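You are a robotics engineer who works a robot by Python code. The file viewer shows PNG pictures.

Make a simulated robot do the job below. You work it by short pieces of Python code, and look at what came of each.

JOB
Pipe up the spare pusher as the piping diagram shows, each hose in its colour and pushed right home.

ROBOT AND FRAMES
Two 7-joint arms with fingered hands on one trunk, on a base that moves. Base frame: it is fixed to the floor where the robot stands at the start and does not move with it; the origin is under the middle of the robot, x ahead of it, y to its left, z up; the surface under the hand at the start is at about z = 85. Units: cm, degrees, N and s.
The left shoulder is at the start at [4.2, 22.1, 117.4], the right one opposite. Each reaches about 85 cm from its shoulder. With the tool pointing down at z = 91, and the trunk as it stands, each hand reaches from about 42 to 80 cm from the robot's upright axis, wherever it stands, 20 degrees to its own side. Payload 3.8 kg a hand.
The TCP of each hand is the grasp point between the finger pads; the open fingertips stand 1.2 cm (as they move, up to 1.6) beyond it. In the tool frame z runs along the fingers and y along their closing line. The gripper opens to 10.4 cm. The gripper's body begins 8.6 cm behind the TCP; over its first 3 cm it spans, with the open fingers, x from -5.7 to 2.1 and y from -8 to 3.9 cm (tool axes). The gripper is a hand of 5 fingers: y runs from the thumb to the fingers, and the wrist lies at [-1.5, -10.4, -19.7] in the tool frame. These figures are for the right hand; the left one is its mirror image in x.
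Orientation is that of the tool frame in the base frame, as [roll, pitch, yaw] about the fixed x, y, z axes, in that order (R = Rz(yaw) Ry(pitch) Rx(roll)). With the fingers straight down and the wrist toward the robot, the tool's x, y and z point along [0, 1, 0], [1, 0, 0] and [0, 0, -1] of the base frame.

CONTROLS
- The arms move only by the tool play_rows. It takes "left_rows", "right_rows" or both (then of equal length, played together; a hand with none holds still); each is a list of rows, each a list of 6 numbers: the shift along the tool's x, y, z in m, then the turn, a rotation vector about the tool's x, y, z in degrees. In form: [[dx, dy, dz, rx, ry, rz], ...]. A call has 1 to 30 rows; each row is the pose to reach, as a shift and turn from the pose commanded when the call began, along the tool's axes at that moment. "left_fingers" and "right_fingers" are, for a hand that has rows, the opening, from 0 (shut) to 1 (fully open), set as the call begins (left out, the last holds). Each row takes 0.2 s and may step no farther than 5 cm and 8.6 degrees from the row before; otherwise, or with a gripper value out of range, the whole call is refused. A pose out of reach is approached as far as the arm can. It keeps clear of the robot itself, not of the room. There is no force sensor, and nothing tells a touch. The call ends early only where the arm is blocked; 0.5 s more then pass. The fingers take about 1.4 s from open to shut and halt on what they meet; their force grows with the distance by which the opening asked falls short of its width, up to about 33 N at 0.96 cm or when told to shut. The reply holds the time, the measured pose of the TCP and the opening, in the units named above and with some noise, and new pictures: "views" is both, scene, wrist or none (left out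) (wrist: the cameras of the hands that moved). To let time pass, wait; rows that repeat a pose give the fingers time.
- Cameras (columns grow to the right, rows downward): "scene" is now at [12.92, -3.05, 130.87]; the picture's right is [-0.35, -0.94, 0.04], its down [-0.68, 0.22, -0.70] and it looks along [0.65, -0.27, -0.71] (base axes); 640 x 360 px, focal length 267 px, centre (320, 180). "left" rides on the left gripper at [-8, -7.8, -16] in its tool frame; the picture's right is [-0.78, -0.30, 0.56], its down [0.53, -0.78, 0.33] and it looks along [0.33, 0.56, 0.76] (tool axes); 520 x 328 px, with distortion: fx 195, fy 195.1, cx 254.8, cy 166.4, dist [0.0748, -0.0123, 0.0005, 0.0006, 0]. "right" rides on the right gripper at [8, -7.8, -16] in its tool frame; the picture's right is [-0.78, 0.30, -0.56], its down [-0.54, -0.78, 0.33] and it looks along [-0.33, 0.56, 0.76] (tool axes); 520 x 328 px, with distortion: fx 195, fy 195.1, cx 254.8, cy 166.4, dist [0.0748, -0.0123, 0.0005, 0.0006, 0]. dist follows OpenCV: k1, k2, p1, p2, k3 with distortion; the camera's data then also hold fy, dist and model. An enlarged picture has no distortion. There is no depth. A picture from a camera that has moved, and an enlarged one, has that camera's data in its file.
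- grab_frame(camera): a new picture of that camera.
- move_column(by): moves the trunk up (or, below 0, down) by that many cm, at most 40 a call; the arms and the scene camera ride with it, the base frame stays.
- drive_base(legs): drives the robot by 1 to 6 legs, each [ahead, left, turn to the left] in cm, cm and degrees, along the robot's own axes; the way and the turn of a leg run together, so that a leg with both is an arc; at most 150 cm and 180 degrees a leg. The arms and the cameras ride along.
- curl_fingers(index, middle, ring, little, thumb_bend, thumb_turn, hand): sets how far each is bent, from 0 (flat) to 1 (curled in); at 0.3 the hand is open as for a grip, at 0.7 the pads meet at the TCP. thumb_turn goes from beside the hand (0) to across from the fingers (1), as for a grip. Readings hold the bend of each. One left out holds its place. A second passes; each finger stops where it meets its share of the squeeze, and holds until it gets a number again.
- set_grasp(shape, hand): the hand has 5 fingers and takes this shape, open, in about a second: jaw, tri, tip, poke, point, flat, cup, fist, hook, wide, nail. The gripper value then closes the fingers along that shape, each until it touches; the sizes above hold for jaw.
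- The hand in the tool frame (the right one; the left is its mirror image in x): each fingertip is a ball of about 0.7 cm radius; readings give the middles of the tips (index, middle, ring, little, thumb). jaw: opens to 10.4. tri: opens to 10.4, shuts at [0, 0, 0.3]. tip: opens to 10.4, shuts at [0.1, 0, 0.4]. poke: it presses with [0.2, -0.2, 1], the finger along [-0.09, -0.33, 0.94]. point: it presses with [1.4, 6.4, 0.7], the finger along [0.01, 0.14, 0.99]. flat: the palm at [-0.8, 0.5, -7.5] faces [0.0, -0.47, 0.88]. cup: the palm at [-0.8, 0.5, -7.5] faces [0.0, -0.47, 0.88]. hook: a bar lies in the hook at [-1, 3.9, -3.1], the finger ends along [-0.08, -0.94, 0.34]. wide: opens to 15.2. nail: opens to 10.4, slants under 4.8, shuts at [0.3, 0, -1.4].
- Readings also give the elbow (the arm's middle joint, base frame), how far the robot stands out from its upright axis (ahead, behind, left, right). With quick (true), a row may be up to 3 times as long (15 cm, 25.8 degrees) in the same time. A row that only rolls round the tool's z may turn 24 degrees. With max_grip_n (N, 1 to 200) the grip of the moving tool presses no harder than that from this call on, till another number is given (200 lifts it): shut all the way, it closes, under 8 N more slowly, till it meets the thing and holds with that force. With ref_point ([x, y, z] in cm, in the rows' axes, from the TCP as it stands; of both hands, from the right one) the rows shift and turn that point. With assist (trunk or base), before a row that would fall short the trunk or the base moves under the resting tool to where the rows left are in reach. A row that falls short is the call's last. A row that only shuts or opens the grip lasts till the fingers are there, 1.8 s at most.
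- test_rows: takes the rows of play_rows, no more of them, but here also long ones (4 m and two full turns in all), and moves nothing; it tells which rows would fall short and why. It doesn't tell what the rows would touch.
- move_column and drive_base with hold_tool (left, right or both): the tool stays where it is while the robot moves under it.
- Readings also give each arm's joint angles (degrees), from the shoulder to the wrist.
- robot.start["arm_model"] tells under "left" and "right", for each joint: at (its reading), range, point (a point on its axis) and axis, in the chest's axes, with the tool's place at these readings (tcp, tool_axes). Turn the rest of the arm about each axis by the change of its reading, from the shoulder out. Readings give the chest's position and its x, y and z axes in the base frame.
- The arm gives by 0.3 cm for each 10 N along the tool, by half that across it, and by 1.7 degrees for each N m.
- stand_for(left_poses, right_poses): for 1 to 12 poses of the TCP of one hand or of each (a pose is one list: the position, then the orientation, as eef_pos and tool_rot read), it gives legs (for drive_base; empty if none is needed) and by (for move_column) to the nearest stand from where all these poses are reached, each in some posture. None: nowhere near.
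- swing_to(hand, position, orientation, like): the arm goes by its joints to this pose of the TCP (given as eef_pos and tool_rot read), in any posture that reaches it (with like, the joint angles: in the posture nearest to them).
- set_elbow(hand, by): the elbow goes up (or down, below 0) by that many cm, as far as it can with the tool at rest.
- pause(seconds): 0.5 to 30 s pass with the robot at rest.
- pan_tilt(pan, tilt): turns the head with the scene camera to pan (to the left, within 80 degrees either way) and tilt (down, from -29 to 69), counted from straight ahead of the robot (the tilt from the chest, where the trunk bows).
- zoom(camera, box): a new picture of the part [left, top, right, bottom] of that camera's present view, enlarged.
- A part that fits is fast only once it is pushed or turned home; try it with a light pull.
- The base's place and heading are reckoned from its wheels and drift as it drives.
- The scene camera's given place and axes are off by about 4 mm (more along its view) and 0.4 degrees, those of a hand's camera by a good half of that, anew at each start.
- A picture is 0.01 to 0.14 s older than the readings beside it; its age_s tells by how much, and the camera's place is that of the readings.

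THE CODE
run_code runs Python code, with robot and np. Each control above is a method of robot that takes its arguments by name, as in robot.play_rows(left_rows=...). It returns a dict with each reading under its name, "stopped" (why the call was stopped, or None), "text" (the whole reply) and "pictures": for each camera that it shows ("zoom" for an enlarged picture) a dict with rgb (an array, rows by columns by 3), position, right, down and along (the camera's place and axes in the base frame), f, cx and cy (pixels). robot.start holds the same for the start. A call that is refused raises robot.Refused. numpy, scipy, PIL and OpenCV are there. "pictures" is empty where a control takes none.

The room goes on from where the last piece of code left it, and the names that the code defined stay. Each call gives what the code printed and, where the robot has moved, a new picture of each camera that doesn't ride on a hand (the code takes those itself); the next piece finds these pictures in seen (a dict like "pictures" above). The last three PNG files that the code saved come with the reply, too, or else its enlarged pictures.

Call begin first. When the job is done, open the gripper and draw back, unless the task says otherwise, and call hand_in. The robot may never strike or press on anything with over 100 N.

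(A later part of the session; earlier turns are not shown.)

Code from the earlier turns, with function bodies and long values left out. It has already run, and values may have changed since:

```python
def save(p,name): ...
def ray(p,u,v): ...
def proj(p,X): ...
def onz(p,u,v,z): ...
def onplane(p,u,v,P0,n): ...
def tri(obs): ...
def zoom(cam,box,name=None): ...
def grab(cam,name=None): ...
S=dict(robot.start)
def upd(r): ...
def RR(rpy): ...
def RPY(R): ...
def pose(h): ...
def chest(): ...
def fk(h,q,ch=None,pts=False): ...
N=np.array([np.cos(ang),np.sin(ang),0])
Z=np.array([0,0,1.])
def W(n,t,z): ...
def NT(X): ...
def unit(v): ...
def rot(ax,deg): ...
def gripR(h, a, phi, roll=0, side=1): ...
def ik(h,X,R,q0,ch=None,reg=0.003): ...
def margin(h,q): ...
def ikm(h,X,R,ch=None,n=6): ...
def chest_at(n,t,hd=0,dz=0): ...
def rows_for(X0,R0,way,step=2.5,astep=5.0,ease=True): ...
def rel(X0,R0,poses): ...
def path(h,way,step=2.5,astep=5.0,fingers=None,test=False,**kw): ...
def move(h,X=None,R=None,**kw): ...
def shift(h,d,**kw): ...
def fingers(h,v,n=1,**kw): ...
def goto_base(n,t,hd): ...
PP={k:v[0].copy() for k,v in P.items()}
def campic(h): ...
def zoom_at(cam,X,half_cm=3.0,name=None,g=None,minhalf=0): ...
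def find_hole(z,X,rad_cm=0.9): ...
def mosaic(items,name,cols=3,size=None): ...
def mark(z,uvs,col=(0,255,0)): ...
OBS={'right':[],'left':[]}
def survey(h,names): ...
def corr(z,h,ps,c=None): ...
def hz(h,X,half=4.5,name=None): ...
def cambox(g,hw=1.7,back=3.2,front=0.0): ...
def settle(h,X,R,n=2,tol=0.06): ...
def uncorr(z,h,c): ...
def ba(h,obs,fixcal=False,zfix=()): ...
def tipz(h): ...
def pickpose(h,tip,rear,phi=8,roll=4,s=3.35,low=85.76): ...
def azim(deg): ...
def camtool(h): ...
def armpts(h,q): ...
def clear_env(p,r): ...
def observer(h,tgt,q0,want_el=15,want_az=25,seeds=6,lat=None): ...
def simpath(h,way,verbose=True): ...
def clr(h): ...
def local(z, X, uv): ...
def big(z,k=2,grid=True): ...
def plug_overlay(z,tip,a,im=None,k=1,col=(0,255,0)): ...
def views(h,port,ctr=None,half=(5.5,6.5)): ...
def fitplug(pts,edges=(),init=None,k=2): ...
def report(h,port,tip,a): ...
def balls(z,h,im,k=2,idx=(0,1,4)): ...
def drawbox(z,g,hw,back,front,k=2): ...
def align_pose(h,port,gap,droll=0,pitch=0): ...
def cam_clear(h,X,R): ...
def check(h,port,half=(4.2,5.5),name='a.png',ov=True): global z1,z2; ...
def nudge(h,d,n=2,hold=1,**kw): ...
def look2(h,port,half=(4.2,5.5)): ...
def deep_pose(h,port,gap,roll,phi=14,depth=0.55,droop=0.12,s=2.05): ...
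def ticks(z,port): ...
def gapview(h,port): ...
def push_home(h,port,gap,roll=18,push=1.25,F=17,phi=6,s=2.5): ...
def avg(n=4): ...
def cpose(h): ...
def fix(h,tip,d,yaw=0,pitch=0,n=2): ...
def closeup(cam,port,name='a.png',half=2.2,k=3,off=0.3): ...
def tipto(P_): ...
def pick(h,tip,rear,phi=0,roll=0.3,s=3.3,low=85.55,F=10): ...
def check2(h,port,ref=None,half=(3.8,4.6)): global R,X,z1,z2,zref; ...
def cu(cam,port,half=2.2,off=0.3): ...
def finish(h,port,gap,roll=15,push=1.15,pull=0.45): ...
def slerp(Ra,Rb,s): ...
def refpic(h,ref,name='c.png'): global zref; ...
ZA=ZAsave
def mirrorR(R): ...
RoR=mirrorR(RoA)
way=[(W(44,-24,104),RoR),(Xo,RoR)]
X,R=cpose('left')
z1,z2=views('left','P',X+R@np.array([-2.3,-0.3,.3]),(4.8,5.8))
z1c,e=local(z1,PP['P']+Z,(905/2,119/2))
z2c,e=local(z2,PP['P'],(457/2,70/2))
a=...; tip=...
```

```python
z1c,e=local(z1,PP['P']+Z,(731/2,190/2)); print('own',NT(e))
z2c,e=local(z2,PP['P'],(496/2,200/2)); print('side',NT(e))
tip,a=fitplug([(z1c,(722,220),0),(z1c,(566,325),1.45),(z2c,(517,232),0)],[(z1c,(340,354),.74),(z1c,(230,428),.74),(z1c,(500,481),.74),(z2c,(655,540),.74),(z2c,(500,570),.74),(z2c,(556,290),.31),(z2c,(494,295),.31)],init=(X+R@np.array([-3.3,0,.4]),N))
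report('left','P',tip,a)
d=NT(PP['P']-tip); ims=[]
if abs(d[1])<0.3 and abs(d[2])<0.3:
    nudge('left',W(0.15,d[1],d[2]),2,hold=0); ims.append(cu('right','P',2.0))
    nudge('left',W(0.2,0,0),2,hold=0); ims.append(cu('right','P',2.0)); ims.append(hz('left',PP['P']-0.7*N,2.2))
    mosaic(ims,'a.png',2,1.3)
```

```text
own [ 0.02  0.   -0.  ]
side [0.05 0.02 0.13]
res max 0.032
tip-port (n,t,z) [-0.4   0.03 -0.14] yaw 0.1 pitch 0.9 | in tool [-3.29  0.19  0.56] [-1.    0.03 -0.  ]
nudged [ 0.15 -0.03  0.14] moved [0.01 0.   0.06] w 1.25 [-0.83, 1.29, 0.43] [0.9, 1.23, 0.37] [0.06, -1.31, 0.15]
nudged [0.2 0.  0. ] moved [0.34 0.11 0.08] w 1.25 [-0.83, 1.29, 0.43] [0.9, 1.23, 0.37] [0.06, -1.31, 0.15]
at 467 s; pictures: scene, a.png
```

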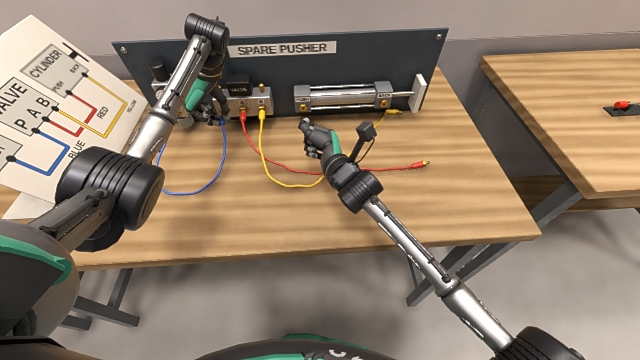

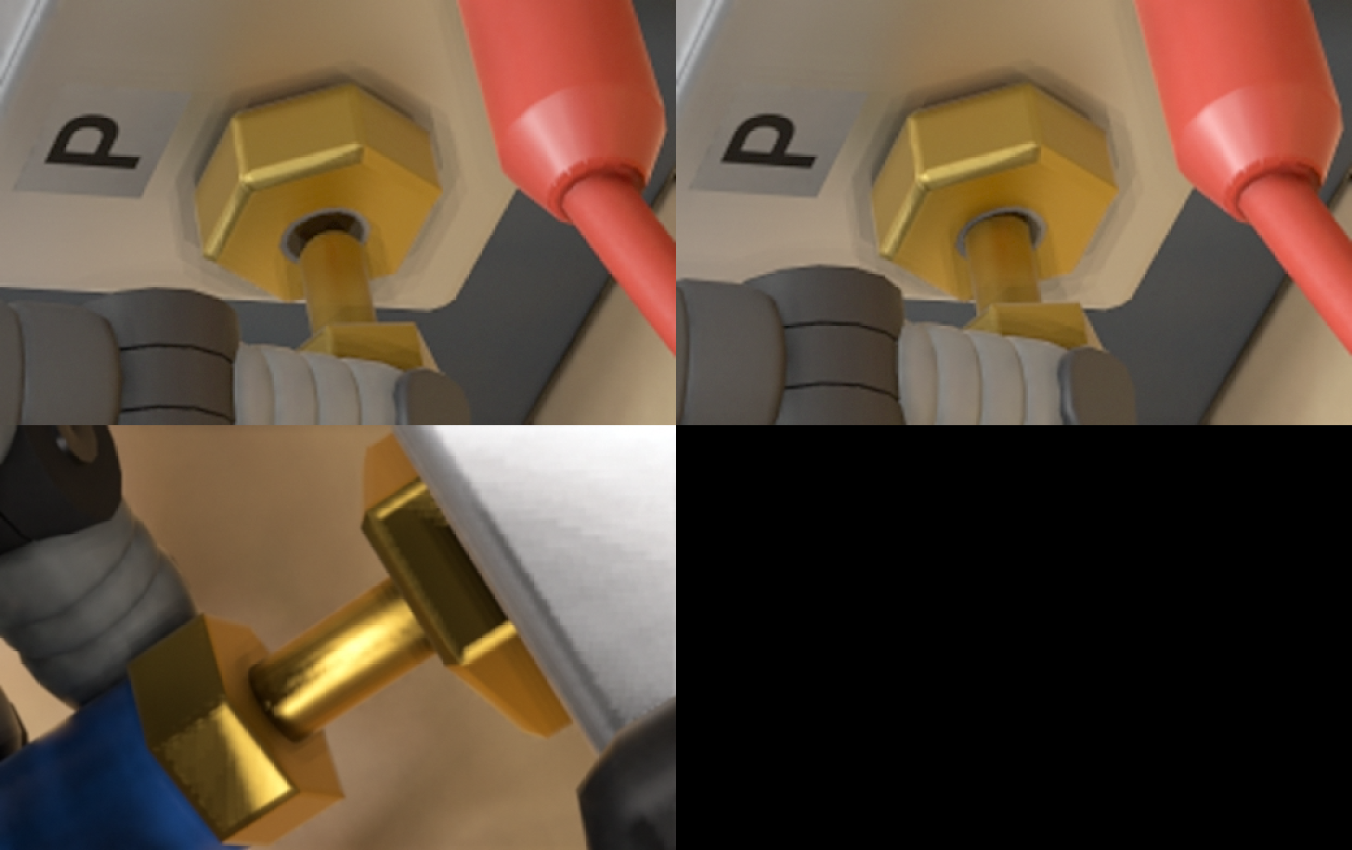

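```python
ims=[]; X0=cpose('left')[0]
nudge('left',W(0.3,-0.03,-0.03),2,hold=0); d=NT(cpose('left')[0]-X0); print(d); ims.append(cu('right','P',2.0))
if d[0]>0.15:
    nudge('left',W(0.55,-0.03,0),3,hold=0); d=NT(cpose('left')[0]-X0); print(d,NT(cpose('left')[0]),S['chest position']); ims.append(cu('right','P',2.0)); 
ims+=[z['rgb'] for z in look2('left','P')]
mosaic(ims,'a.png',2,1.3)
```

```text
nudged [ 0.3  -0.03 -0.03] moved [ 0.21 -0.05  0.04] w 1.25 [-0.83, 1.29, 0.43] [0.9, 1.23, 0.37] [0.06, -1.31, 0.15]
[ 0.16  0.04 -0.05]
nudged [ 0.55 -0.03  0.  ] moved [ 0.31  0.02 -0.26] w 1.25 [-0.81, 1.22, 0.44] [0.9, 1.23, 0.37] [0.11, -1.28, 0.27]
[ 0.44  0.05 -0.15] [64.41  4.14 92.86] [-7.97, -15.52, 124.98]
at 469 s; pictures: scene, a.png
```

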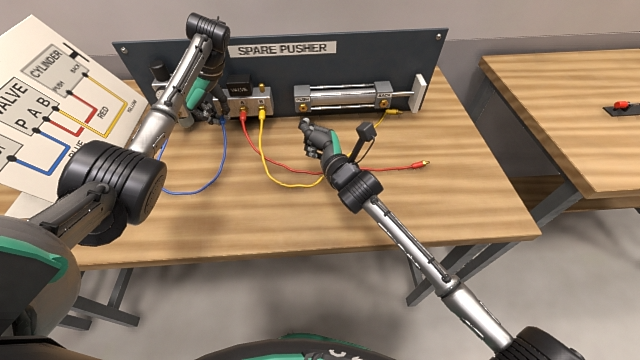

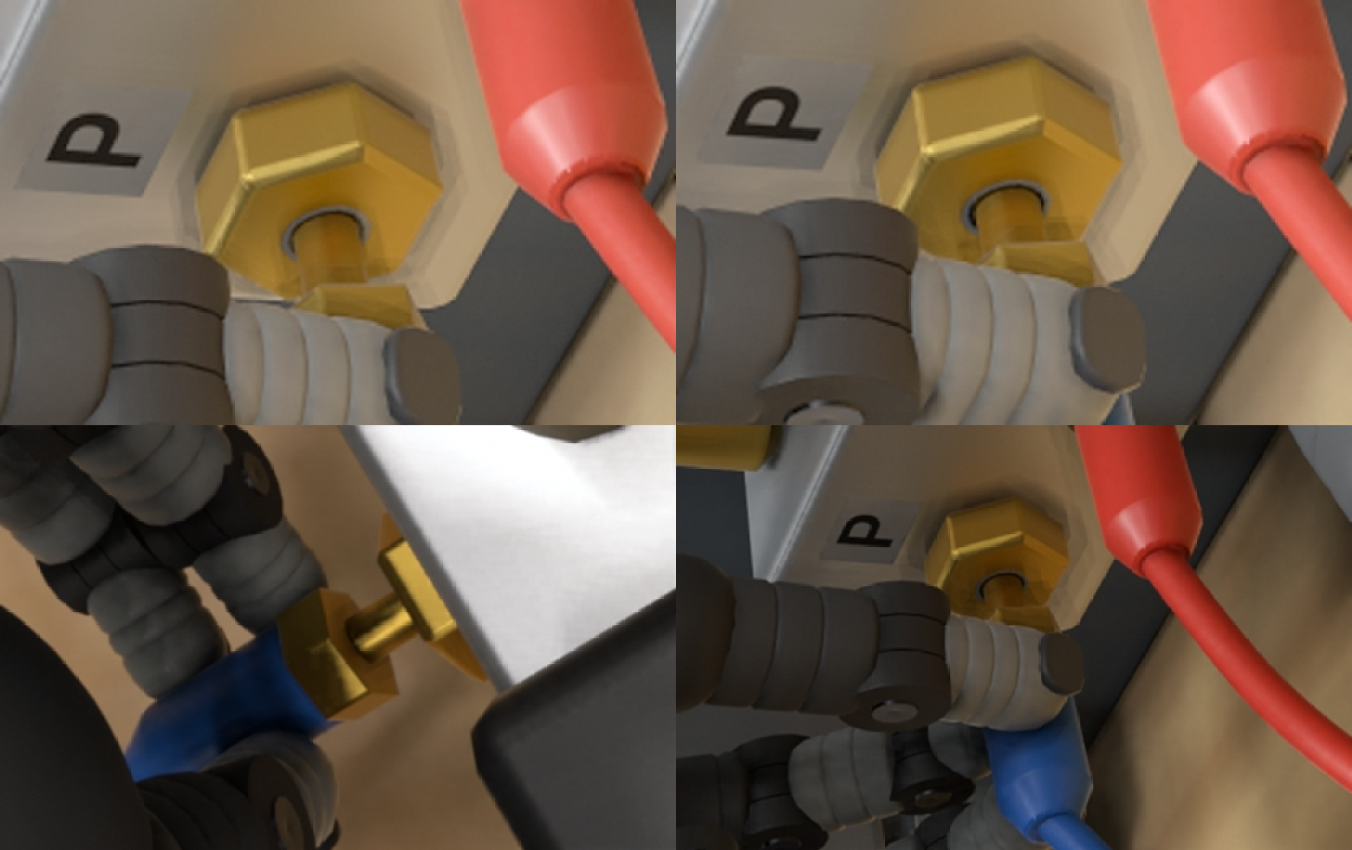

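```python
ims=[]; X0=cpose('left')[0]; print(cam_clear('left',X0+0.9*N,cpose('left')[1]))
nudge('left',0.6*N+0.06*Z,3,hold=0,max_grip_n=17,left_fingers=0.0); print(NT(cpose('left')[0]-X0),S['chest position']); ims+=look2('left','P')
nudge('left',0.4*N,2,hold=0); print(NT(cpose('left')[0]-X0),S['chest position']); ims+=look2('left','P')
mosaic(ims,'a.png',2,1.3)
```

```text
cam max n 75.3 min z 109.9
nudged [ 0.6  -0.    0.06] moved [ 0.45 -0.03  0.17] w 1.13 [-0.81, 1.22, 0.44] [0.93, 1.12, 0.4] [0.11, -1.28, 0.27]
[0.48 0.   0.16] [-8.02, -15.51, 124.98]
nudged [0.4 0.  0. ] moved [0.3  0.03 0.16] w 1.12 [-0.81, 1.22, 0.44] [0.89, 1.17, 0.42] [0.2, -1.26, 0.26]
[ 0.83 -0.01  0.17] [-8.07, -15.42, 125.05]
at 471 s; pictures: scene, a.png
```

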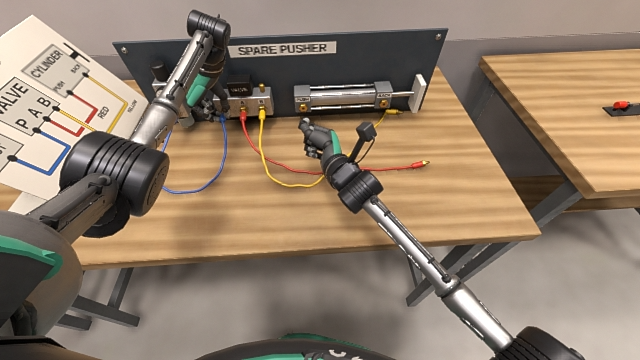

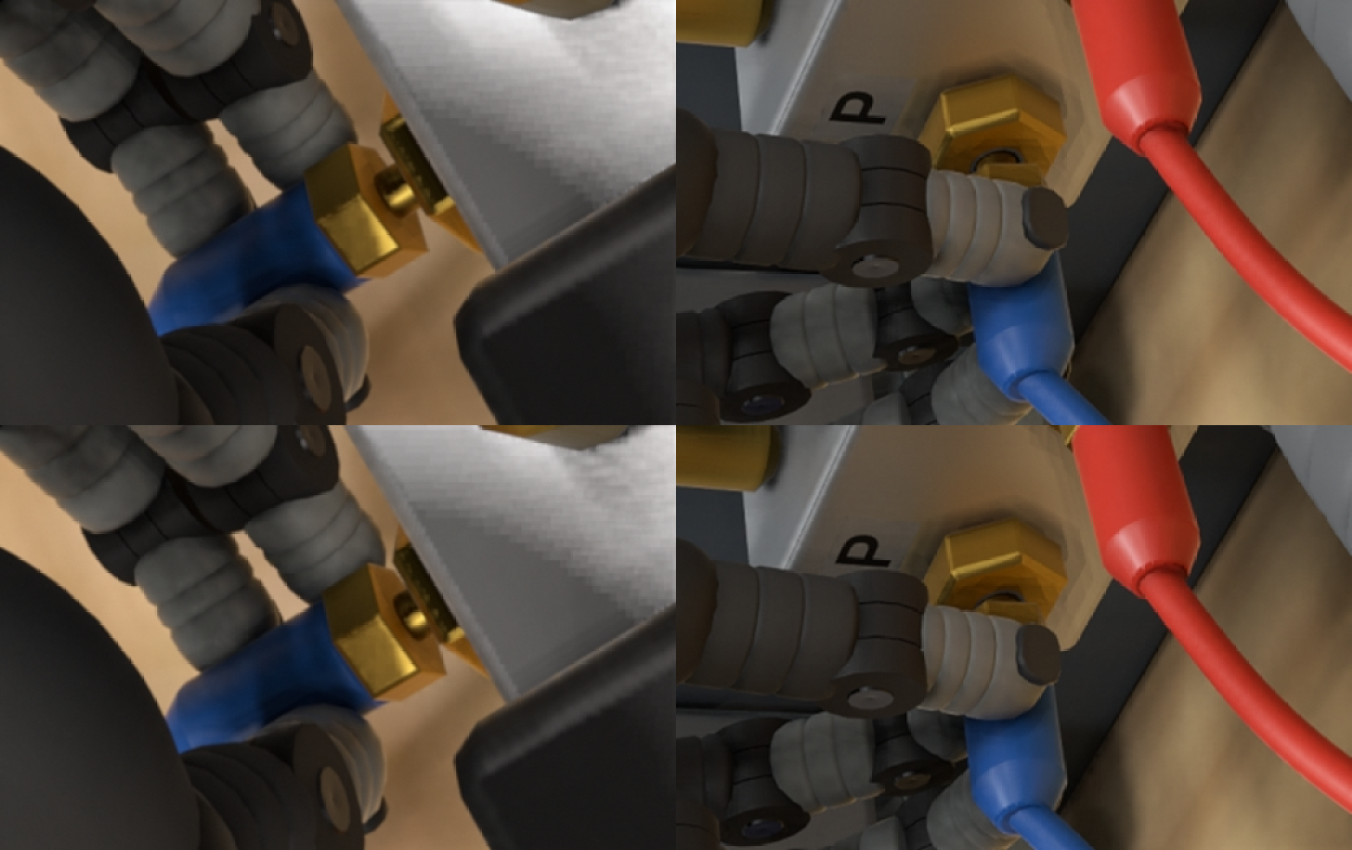

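```python
nudge('left',0.35*N-0.04*Z,2,hold=0); print(NT(cpose('left')[0]-X0),S['chest position']); ims=look2('left','P')
nudge('left',-0.55*N,2,hold=0); print(NT(cpose('left')[0]-X0),S['chest position'])
fingers('left',0.22,n=1)
move('left',PP['P']+W(-3.75,0.1,1.1),gripR('left',N,14,-15),step=0.6,astep=3)
g1=gapview('left','P'); mosaic(ims+[g1,look2('left','P')[1]],'a.png',2,1.3)
```

```text
nudged [ 0.35 -0.   -0.04] moved [ 0.45 -0.01 -0.13] w 1.13 [-0.81, 1.22, 0.44] [0.93, 1.12, 0.38] [-0.03, -1.34, 0.15]
[ 1.15 -0.    0.25] [-8.02, -15.44, 125.05]
nudged [-0.55 -0.   -0.  ] moved [-0.12  0.02  0.1 ] w 1.12 [-0.81, 1.22, 0.44] [0.93, 1.12, 0.38] [-0.04, -1.29, 0.21]
[ 1.04 -0.04  0.17] [-7.86, -15.4, 125.04]
w 2.32 [[-0.88, 1.79, 0.37], [0.91, 1.83, 0.47], [2.52, -0.64, -5.97], [3.67, -0.78, -6.57], [0.02, -1.85, 0.24]]
left at [63.24  4.26 93.48] err 0.23 cm 0.5 deg q [  40.   27.  -15.   78.    7. -107.  112.] w 2.36
at 475 s; pictures: scene, a.png
```

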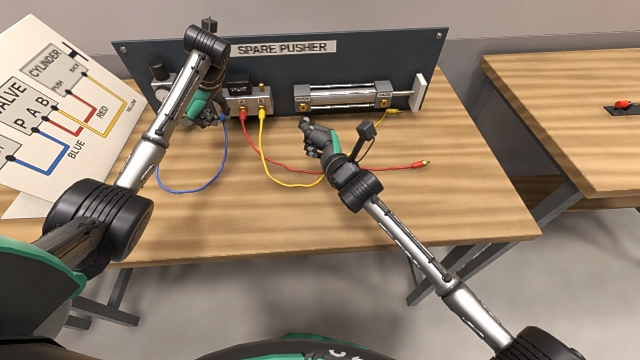

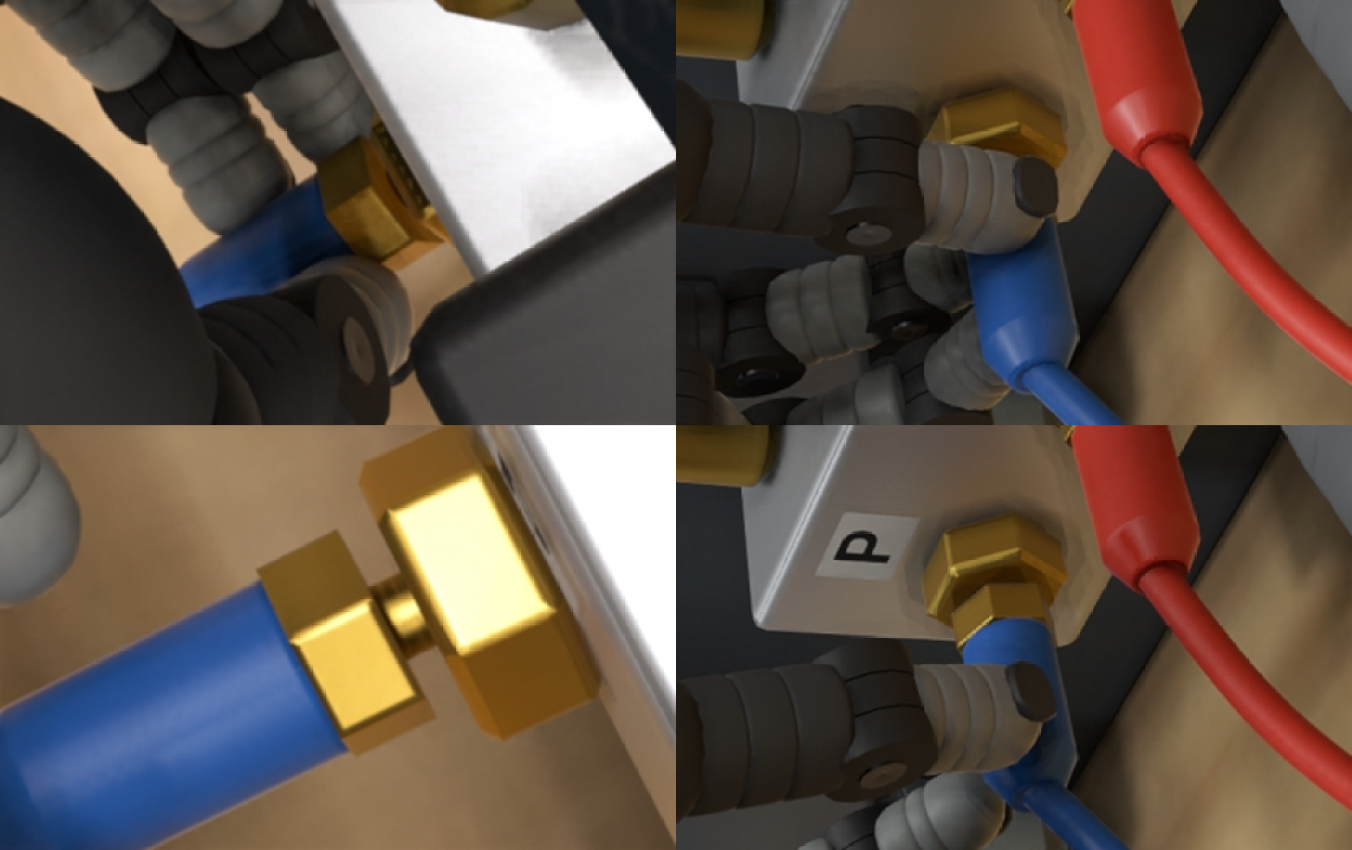

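```python
ims,g2=finish('left','P',0.3,push=1.45)
mosaic(ims+[g1,g2],'a.png',2,1.3)
```

```text
[64.34  4.25 92.69] cam max n 74.3 min z 110.2
left at [64.45  4.1  92.48] err 0.28 cm 0.4 deg q [  48.   25.  -18.   65.    8. -106.  106.] w 2.36
settled [64.37  4.18 92.88] [ 0.03 -0.07  0.19] 0.22
w 0.74 [[-0.91, 1.15, 0.41], [0.82, 0.99, 0.39], [2.48, -0.72, -6.07], [3.6, -0.88, -6.58], [0.03, -1.39, 0.31]]
closed [-0.   -0.07  0.15]
nudged [1.45 0.   0.  ] moved [ 0.68  0.1  -0.07] w 0.63 [-0.76, 1.03, 0.44] [0.82, 0.99, 0.39] [0.34, -1.33, 0.33]
  from start [0.68 0.03 0.08] deficit 0.77
nudged [-1.22 -0.   -0.  ] moved [-0.25 -0.09 -0.01] w 0.63 [-0.91, 1.1, 0.49] [0.82, 0.99, 0.39] [0.18, -1.39, 0.33]
  pull: from start [ 0.42 -0.06  0.07]
nudged [0.32 0.   0.  ] moved [-0.16  0.02  0.05] w 0.64 [-1.1, 0.94, 0.52] [0.82, 0.99, 0.39] [-0.07, -1.45, 0.3]
w 2.25 [[-0.85, 1.88, 0.42], [0.93, 1.91, 0.37], [2.48, -0.69, -5.84], [3.56, -0.87, -6.2], [-0.05, -2.01, 0.33]]
left at [63.51  4.28 93.53] err 0.17 cm 0.2 deg q [  41.   27.  -15.   78.    6. -106.  112.] w 2.25
at 484 s; pictures: scene, a.png
```

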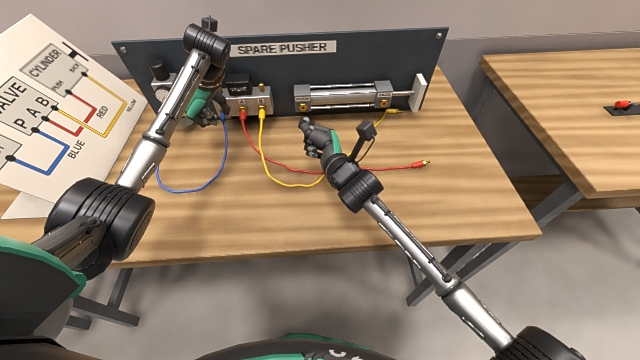

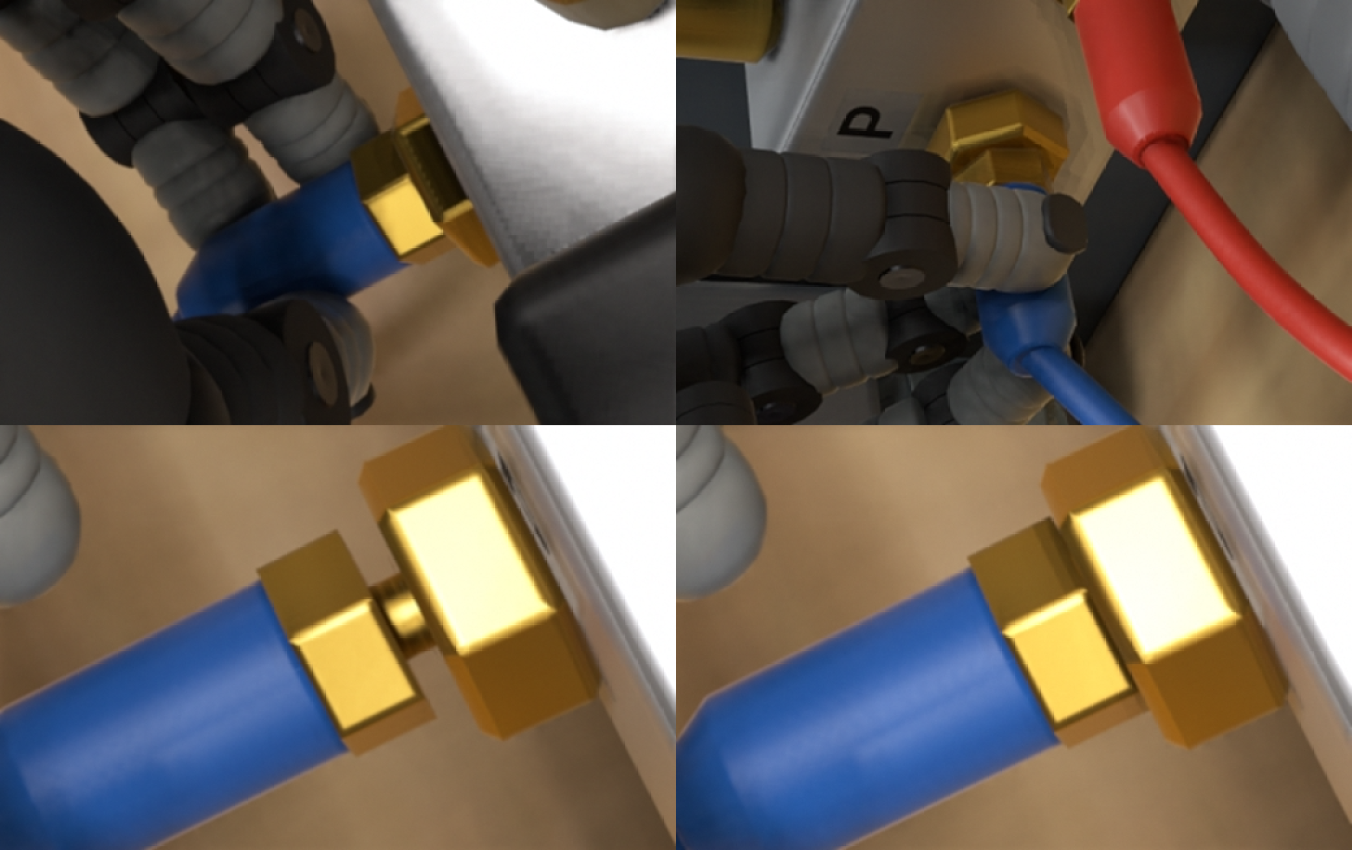

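```python
fingers('left',0.26)
X,R=pose('left')
path('left',[(X-1.5*N+5*Z,R),(W(55,4,102),gripR('left',azim(-45),5,-5))],step=2.5,astep=6)
path('right',[(W(44,-26,104),RoR),(W(40,-42,108),RoR)],step=3)
goto_base(-2,-39,-16)
upd(robot.pan_tilt(pan=14,tilt=48))
print(NT(pose('left')[0]),NT(pose('right')[0]),S['left_joint angles'],S['right_joint angles'])
zs=zoom('scene',[220,80,460,215],'a.png')
```

```text
w 2.6 [[-0.79, 2.17, 0.4], [0.97, 2.0, 0.4], [2.44, -0.68, -5.64], [3.62, -0.89, -6.18], [-0.03, -2.22, 0.34]]
left at [ 54.95   4.12 102.01] err 0.13 cm 0.2 deg q [  31.   45.  -16.  110.   22. -110.   76.] w 2.57
right at [ 40.21 -42.09 108.  ] err 0.23 cm 0.5 deg q [ 17.  72. -37. 124.  28.  -5. 145.] w 9.59
base [ -2.16 -39.36   0.  ] -15.9
[ 54.65 -17.74 101.91] [ 39.79 -63.71 107.92] [31.3, 45.1, -15.5, 110.2, 22.1, -110.4, 76.5] [16.8, 72.4, -36.7, 124.5, 28.5, -4.9, 145.3]
at 494 s; pictures: scene, a.png
```

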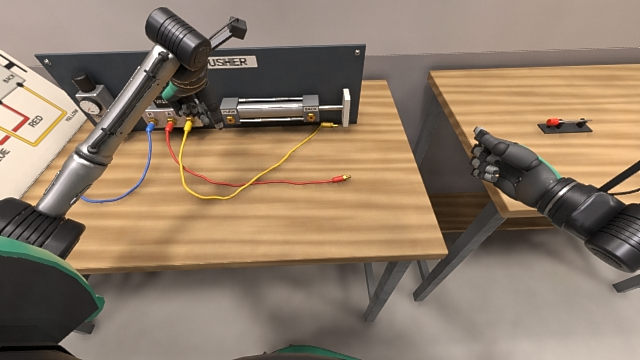

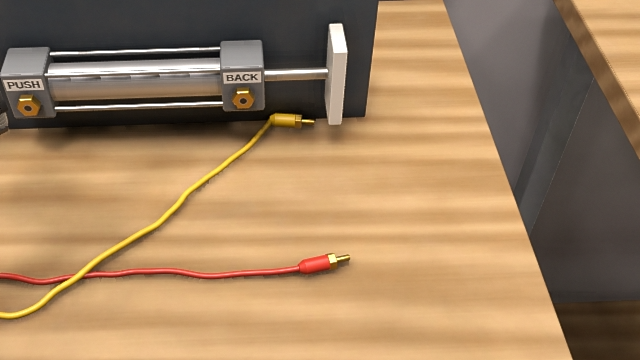

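```python
OBS['left_old']=OBS['left']; OBS['left']=[]; outs=[]
g,o=survey('left',['PUSH','BACK']); outs+=o
move('left',W(54,-22,99),gripR('left',azim(-65),15,-5),step=3,astep=6); g,o=survey('left',['PUSH','BACK']); outs+=o
move('left',W(55,-33,96),gripR('left',azim(-45),8,-5),step=3,astep=6); g,o=survey('left',['PUSH','BACK']); outs+=o
mosaic(outs,'a.png',3,0.6)
ZAsave=ZA; ZA=92.47
c,Xs=ba('left',OBS['left'],fixcal=True,zfix=tuple({o['k'] for o in OBS['left']})); ZA=ZAsave
for k,v in Xs.items(): print(k,NT(v))
zy=hz('left',W(62,-36,85.4),9,'b.png'); print(S['left_joint angles'])
```

```text
left at [ 54.06 -21.82  99.02] err 0.19 cm 0.3 deg q [ 18.  46.  -9. 116.  29. -90.  68.] w 2.57
left at [ 55.18 -33.16  96.13] err 0.28 cm 0.3 deg q [  38.   25.  -32.  100.    6. -109.   87.] w 2.57
cal [ 0.  0. -0.  0.  0. -0.] res [0.11 0.1  0.06 0.02 0.06]
BACK [ 67.04 -38.73  92.48]
PUSH [ 67.03 -16.68  92.46]
[37.9, 24.6, -31.7, 100.0, 6.2, -109.1, 87.3]
at 496 s; pictures: scene, a.png, b.png
```

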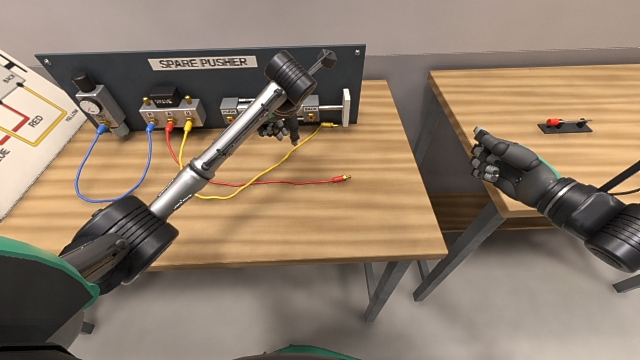

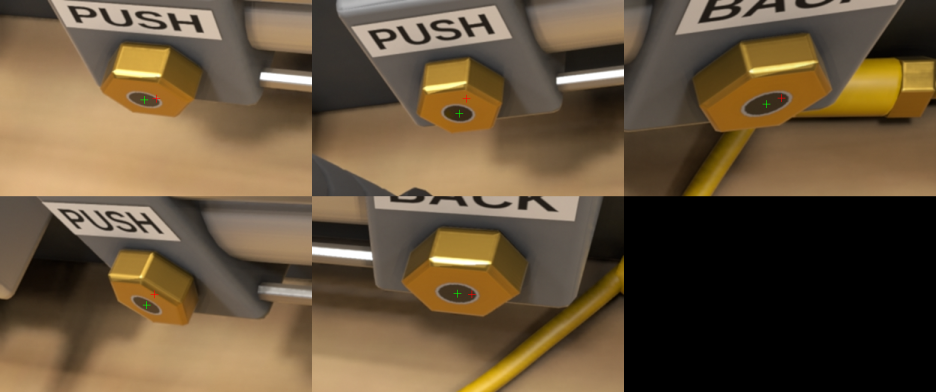

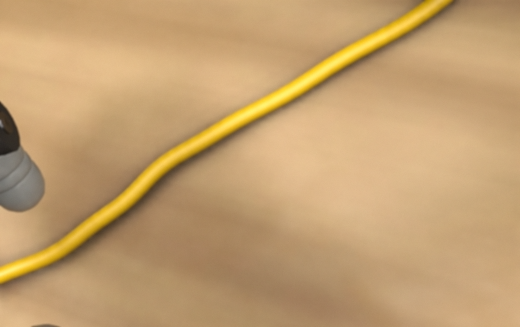

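```python
for k in('PUSH','BACK'): PP[k]=Xs[k]
pts=[onz(zy,*uv,85.38) for uv in[(120,205),(180,155),(240,119),(300,85),(380,38)]]
for p in pts: print(NT(p))
c=pts[1]*0.5+pts[2]*0.5; ah=unit(pts[3]-pts[1]); print(NT(c),np.degrees(np.arctan2(NT(ah)[1],NT(ah)[0])))
Rg=gripR('left',ah,0,0); Xg=c.copy(); Xg[2]=85.95
print(path('left',[(Xg+3*Z,Rg),(Xg,Rg)],test=True)[:100])
move('left',Xg+3*Z,Rg,step=1.5,fingers=0.2)
move('left',Xg+0.7*Z,Rg,step=0.8); nudge('left',Xg-pose('left')[0],3,hold=0)
fingers('left',0,max_grip_n=8,n=2); i1=hz('left',Xg,6)
nudge('left',2.5*Z-1.5*N,4,hold=0); i2=hz('left',pose('left')[0],8)
mosaic([i1,i2],'a.png',2,1.2)
```

```text
[ 59.2  -31.37  85.38]
[ 61.58 -32.89  85.38]
[ 63.4  -34.53  85.38]
[ 65.09 -36.14  85.38]
[ 67.32 -38.18  85.38]
[ 62.49 -33.71  85.38] -42.77169128569181
every row is in reach
left fingertips at the last pose, as now bent (base frame): [[53.1, -48.8, 85.
left at [ 62.23 -33.81  88.89] err 0.28 cm 0.2 deg q [ 49.  15. -40.  66.   0. -96.  86.] w 2.07
left at [ 62.59 -33.52  86.58] err 0.22 cm 0.3 deg q [ 48.  14. -40.  62.  -0. -93.  87.] w 2.07
nudged [-0.1  -0.19 -0.63] moved [-0.12 -0.22 -0.52] w 2.12 [-0.86, 1.84, 0.36] [0.82, 1.73, 0.41] [0.05, -1.79, 0.28]
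w 0.17 [[-0.87, 0.73, 0.46], [0.81, 0.54, 0.43], [2.44, -0.68, -5.64], [3.58, -0.82, -6.2], [0.14, -1.32, 0.39]]
nudged [-1.5  0.   2.5] moved [-1.55  0.21  2.09] w 0.01 [-0.64, -0.35, 0.2] [0.87, 0.28, 0.53] [0.12, -0.95, 0.38]
at 502 s; pictures: scene, a.png
```

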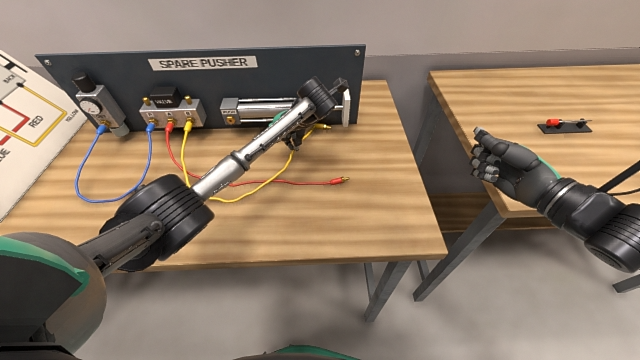

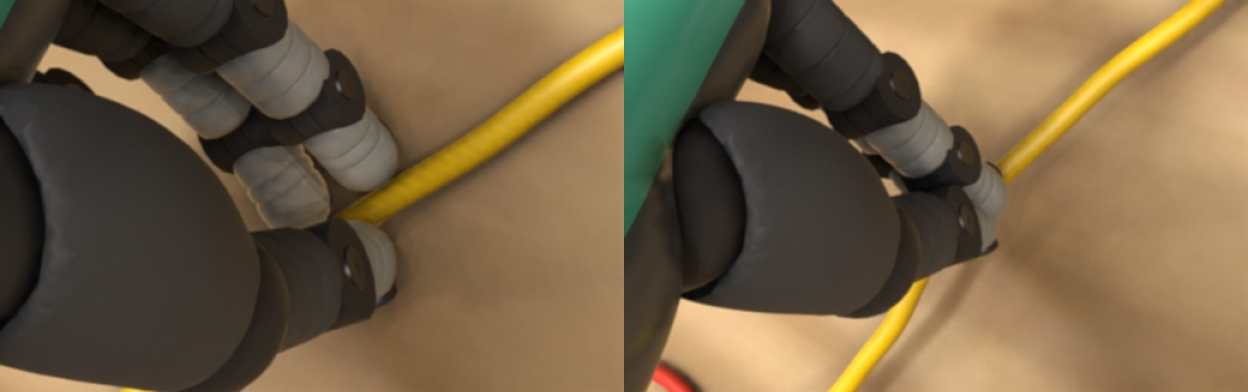

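```python
X,R=pose('left')
path('left',[(W(55,-33,91),R),(W(48,-34,95),gripR('left',azim(-55),0,0))],step=2.5,astep=5)
print(S['left_fingertips']); grab('left','a.png')
```

```text
left at [ 48.14 -34.08  94.99] err 0.16 cm 0.4 deg q [  42.   34.  -50.  112.   14. -115.   94.] w 0.01
[[-0.64, -0.35, 0.2], [0.78, 0.25, 0.47], [2.5, -0.46, -6.46], [3.7, -0.5, -6.97], [0.12, -0.79, 0.43]]
at 505 s; pictures: scene, a.png
```

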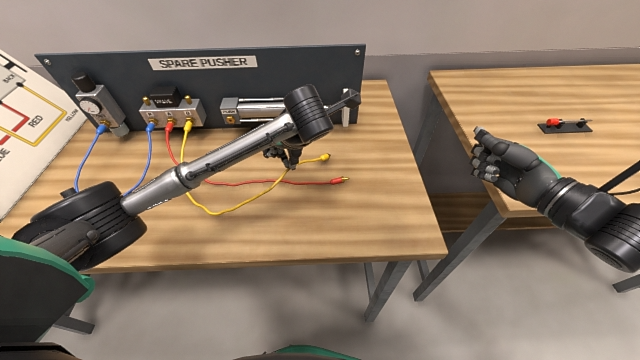

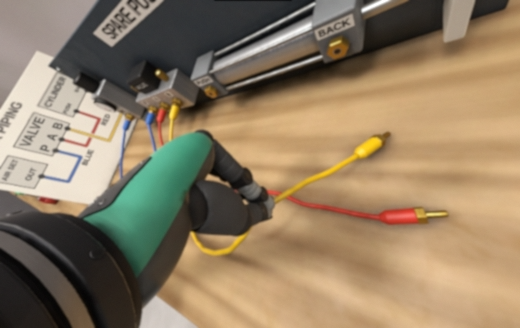

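```python
path('left',[(W(46,-35,98),gripR('left',azim(-72),0,0)),(W(41,-41,97),gripR('left',azim(-90),0,0))],step=2,astep=5)
g=grab('left')
move('left',W(41,-39,87.3),step=1.5)
mosaic([g,grab('left')],'a.png',2)
```

```text
left at [ 41.04 -41.05  97.1 ] err 0.12 cm 0.2 deg q [  43.   37.  -56.  126.   19. -105.   76.] w 0.01
left at [ 40.76 -38.93  87.27] err 0.25 cm 0.1 deg q [ 34.  42. -62. 121.  10. -90.  80.] w 0.01
at 510 s; pictures: scene, a.png
```

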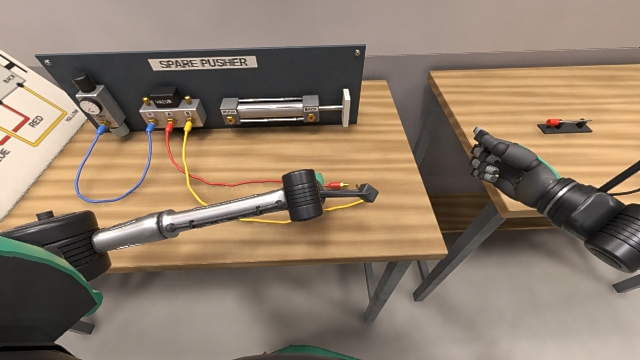

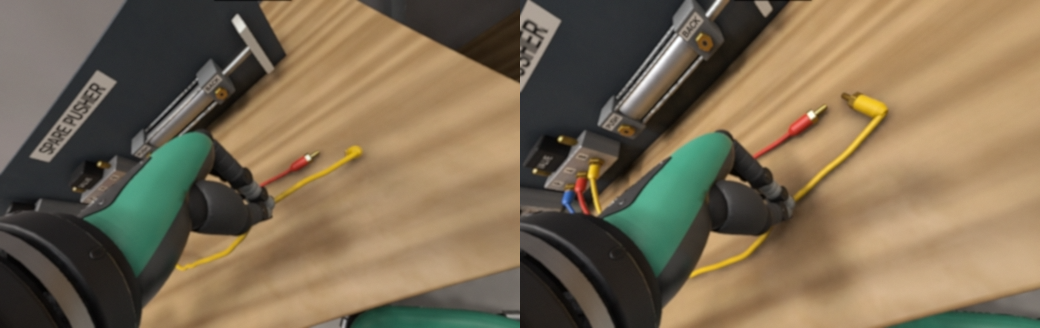

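```python
move('left',W(39,-32,86.8),step=1.2)
g=grab('left')
fingers('left',0.26,n=1)
shift('left',8*Z,step=2)
mosaic([g,grab('left')],'a.png',2)
```

```text
left at [ 39.11 -32.03  86.91] err 0.16 cm 0.1 deg q [ 26.  57. -58. 130.  12. -83.  82.] w 0.01
w 2.75 [[-0.79, 2.1, 0.38], [0.94, 2.0, 0.36], [2.46, -0.72, -5.51], [3.67, -0.75, -6.4], [-0.02, -2.16, 0.37]]
left at [ 39.2  -32.01  94.78] err 0.16 cm 0.1 deg q [ 33.  59. -52. 138.  23. -93.  80.] w 2.77
at 514 s; pictures: scene, a.png
```

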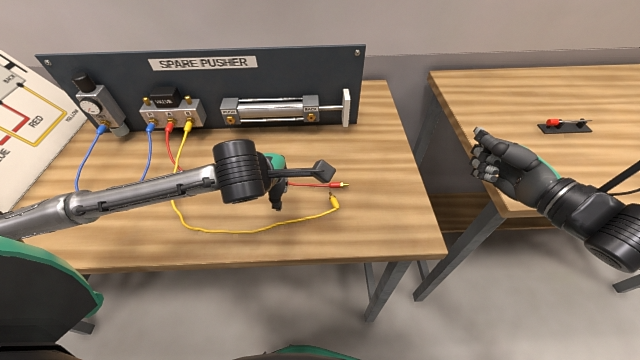

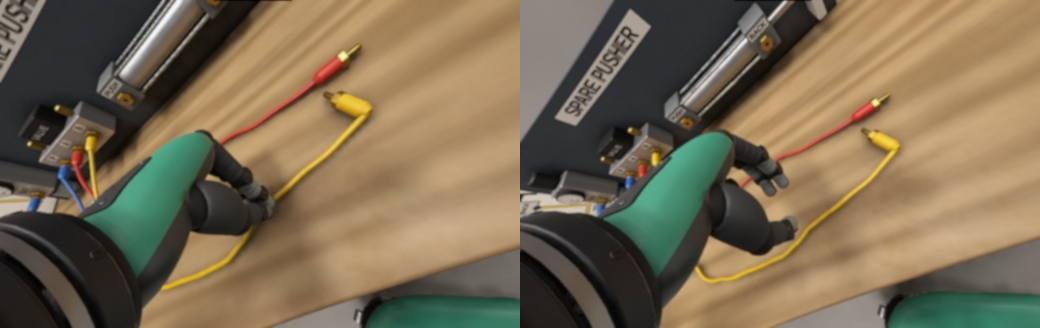

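```python
move('left',W(45,-37,93),gripR('left',azim(-85),0,0),step=2)
za=hz('left',W(47,-42.5,ZA),8,'a.png')
s=grab('scene'); zoom_at('scene',W(46,-42,ZA),10,'b.png',g=s)
```

```text
left at [ 45.02 -37.3   93.26] err 0.40 cm 0.6 deg q [ 41.  43. -56. 121.  20. -96.  78.] w 2.77
at 515 s; pictures: scene, a.png, b.png
```

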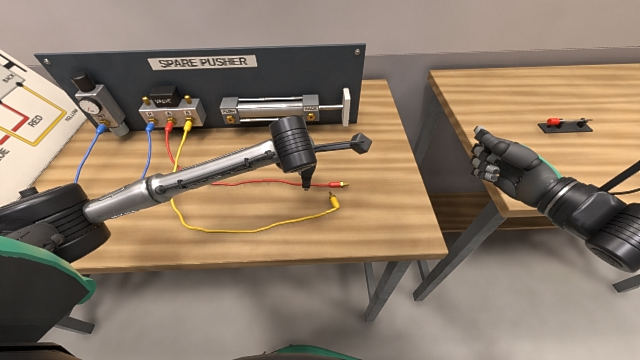

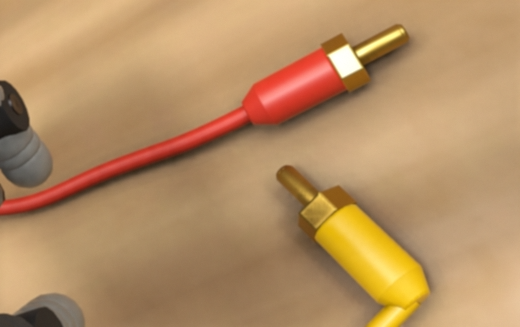

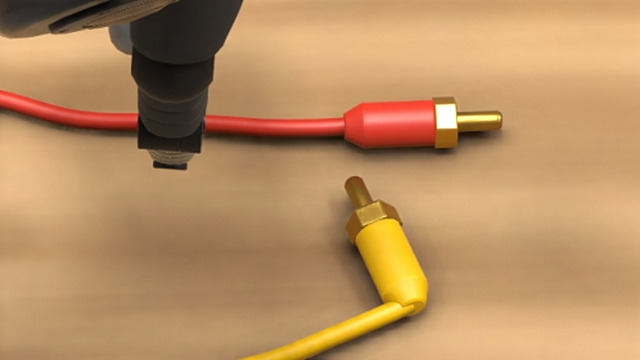

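```python
ytip=onz(za,284,173,ZA); yrear=onz(za,418,298,ZA); print(NT(ytip),NT(yrear))
rtip=onz(za,402,33,ZA); rrear=onz(za,249,113,ZA); print(NT(rtip),NT(rrear))
upd(robot.set_grasp(shape='point',hand='left')); ft=np.array(S['left_fingertips'][0]); print(ft)
Rs=gripR('left',azim(-90),0,0)
def tipto(P_): return P_-Rs@ft
c=yrear.copy(); c[2]=85.95
arc=[c+3.2*azim(a_) for a_ in (62,35,10,-15,-40,-62)]
print(path('left',[(tipto(arc[0]+3*Z),Rs)]+[(tipto(p),Rs) for p in arc],test=True)[:100])
path('left',[(tipto(arc[0]+3*Z),Rs),(tipto(arc[0]),Rs)],step=1.2)
path('left',[(tipto(p),Rs) for p in arc[1:]],step=0.6)
shift('left',7*Z+2*N,step=1.5)
upd(robot.set_grasp(shape='tri',hand='left')); fingers('left',0.26)
move('left',W(47,-37,93),gripR('left',azim(-85),0,0),step=2)
grab('left','b.png'); za=hz('left',rtip*.5+rrear*.5,4.5,'a.png')
```

```text
[ 46.58 -42.78  85.85] [ 41.93 -44.39  85.85]
[ 48.89 -47.61  85.85] [ 48.87 -42.65  85.85]
[-1.37  6.4  -0.13]
every row is in reach
left fingertips at the last pose, as now bent (base frame): [[29.1, -56.9, 85.
left at [ 36.95 -39.87  85.66] err 0.37 cm 0.4 deg q [ 32.  41. -68. 124.   5. -93.  85.] w 9.63
left at [ 36.99 -45.89  85.94] err 0.13 cm 0.2 deg q [ 36.  29. -70. 115.   4. -96.  84.] w 0.0
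left at [ 39.08 -46.    92.88] err 0.15 cm 0.0 deg q [  41.   28.  -63.  119.   10. -104.   79.] w 0.0
w 2.53 [[-0.96, 1.84, 0.44], [0.83, 2.01, 0.41], [2.59, -0.7, -5.59], [3.59, -0.81, -6.14], [-0.01, -2.04, 0.3]]
left at [ 47.18 -36.98  93.11] err 0.21 cm 0.5 deg q [ 40.  42. -54. 118.  19. -93.  75.] w 2.77
at 529 s; pictures: scene, b.png, a.png
```

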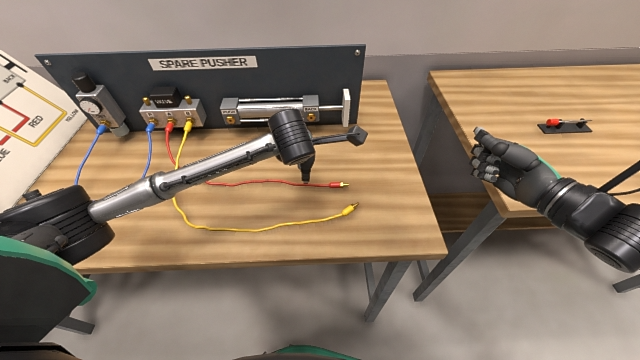

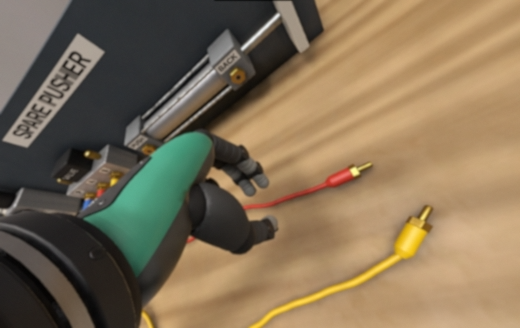

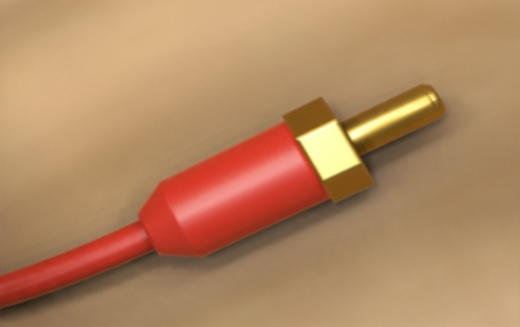

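```python
tip=onz(za,435,100,ZA); rear=onz(za,146,234,ZA); print(NT(tip),NT(rear),np.linalg.norm(tip-rear))
def pick(h,tip,rear,phi=0,roll=0.3,s=3.35,low=85.62,F=10):
    Xg,Rg,ag=pickpose(h,tip,rear,phi,roll,s,low)
    move(h,Xg+2.8*Z,Rg,step=1.5,fingers=0.22)
    move(h,Xg+1.2*Z,Rg,step=0.8)
    settle(h,Xg+1.2*Z,Rg,n=1)
    nudge(h,-1.2*Z,4,hold=0); print(NT(cpose(h)[0]-Xg),tipz(h),'elbow',NT(S[h+'_elbow']))
    i1=hz(h,Xg,5)
    fingers(h,0,max_grip_n=F,n=2); print(NT(cpose(h)[0]),NT(pose(h)[0]),tipz(h))
    i2=hz(h,Xg,5)
    return [i1,i2]
ims=pick('left',tip,rear)
mosaic(ims,'a.png',2,1.2)
```

```text
[ 48.7  -47.81  85.85] [ 48.72 -42.71  85.85] 5.094658003283012
tip heights [85.64 85.62 85.76]
left at [ 48.41 -44.36  88.61] err 0.39 cm 0.6 deg q [ 43.  29. -60. 102.  13. -88.  72.] w 2.3
left at [ 48.7  -44.44  87.33] err 0.10 cm 0.2 deg q [ 42.  29. -60. 101.  13. -85.  72.] w 2.3
settled [ 48.87 -44.3   87.04] [ 0.16  0.16 -0.19] 0.22
nudged [ 0.   0.  -1.2] moved [-0.2  -0.15 -0.81] w 2.31 [-0.91, 1.84, 0.39] [0.92, 1.85, 0.35] [0.01, -1.92, 0.32]
[ 0.14 -0.08  0.31] [85.86 85.89 85.89] elbow [ 26.86 -11.87 105.25]
w 0.46 [[-0.9, 0.87, 0.46], [0.87, 1.04, 0.53], [2.45, -0.69, -5.58], [3.59, -0.81, -6.14], [-0.06, -1.77, 0.41]]
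[ 48.89 -44.71  86.43] [ 48.83 -44.59  86.33] [85.88 85.8  85.91]
at 534 s; pictures: scene, a.png
```

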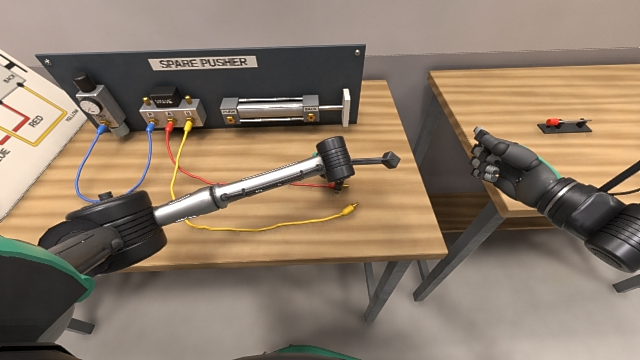

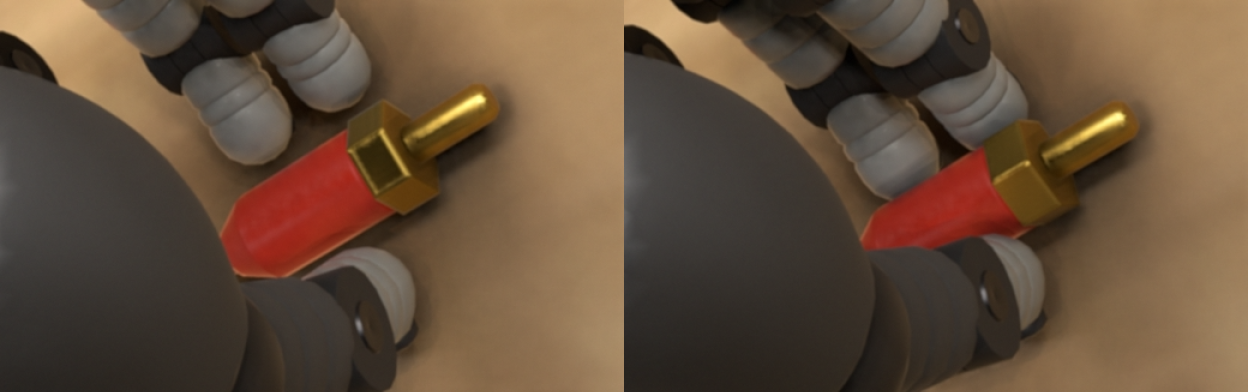

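```python
fingers('left',0.19,n=1); print(NT(cpose('left')[0]),NT(pose('left')[0]))
nudge('left',-0.12*N,1,hold=0)
fingers('left',0,max_grip_n=10,n=2); print(NT(cpose('left')[0]),NT(pose('left')[0]),tipz('left'))
mosaic([ims[1],hz('left',pose('left')[0],5)],'a.png',2,1.2)
```

```text
w 2.39 [[-0.78, 1.72, 0.43], [0.77, 1.67, 0.38], [2.48, -0.66, -5.47], [3.69, -0.82, -6.27], [-0.04, -1.95, 0.22]]
[ 48.91 -44.59  86.2 ] [ 48.89 -44.57  86.34]
nudged [-0.12  0.   -0.  ] moved [-0.13 -0.11 -0.14] w 1.79 [-0.82, 1.29, 0.35] [0.9, 1.41, 0.29] [0.02, -1.37, 0.29]
w 1.7 [[-0.77, 1.16, 0.27], [0.92, 1.19, 0.32], [2.51, -0.48, -6.52], [3.73, -0.51, -7.06], [0.02, -1.37, 0.29]]
[ 48.82 -44.63  86.26] [ 48.74 -44.67  86.19] [85.93 85.88 85.89]
at 538 s; pictures: scene, a.png
```

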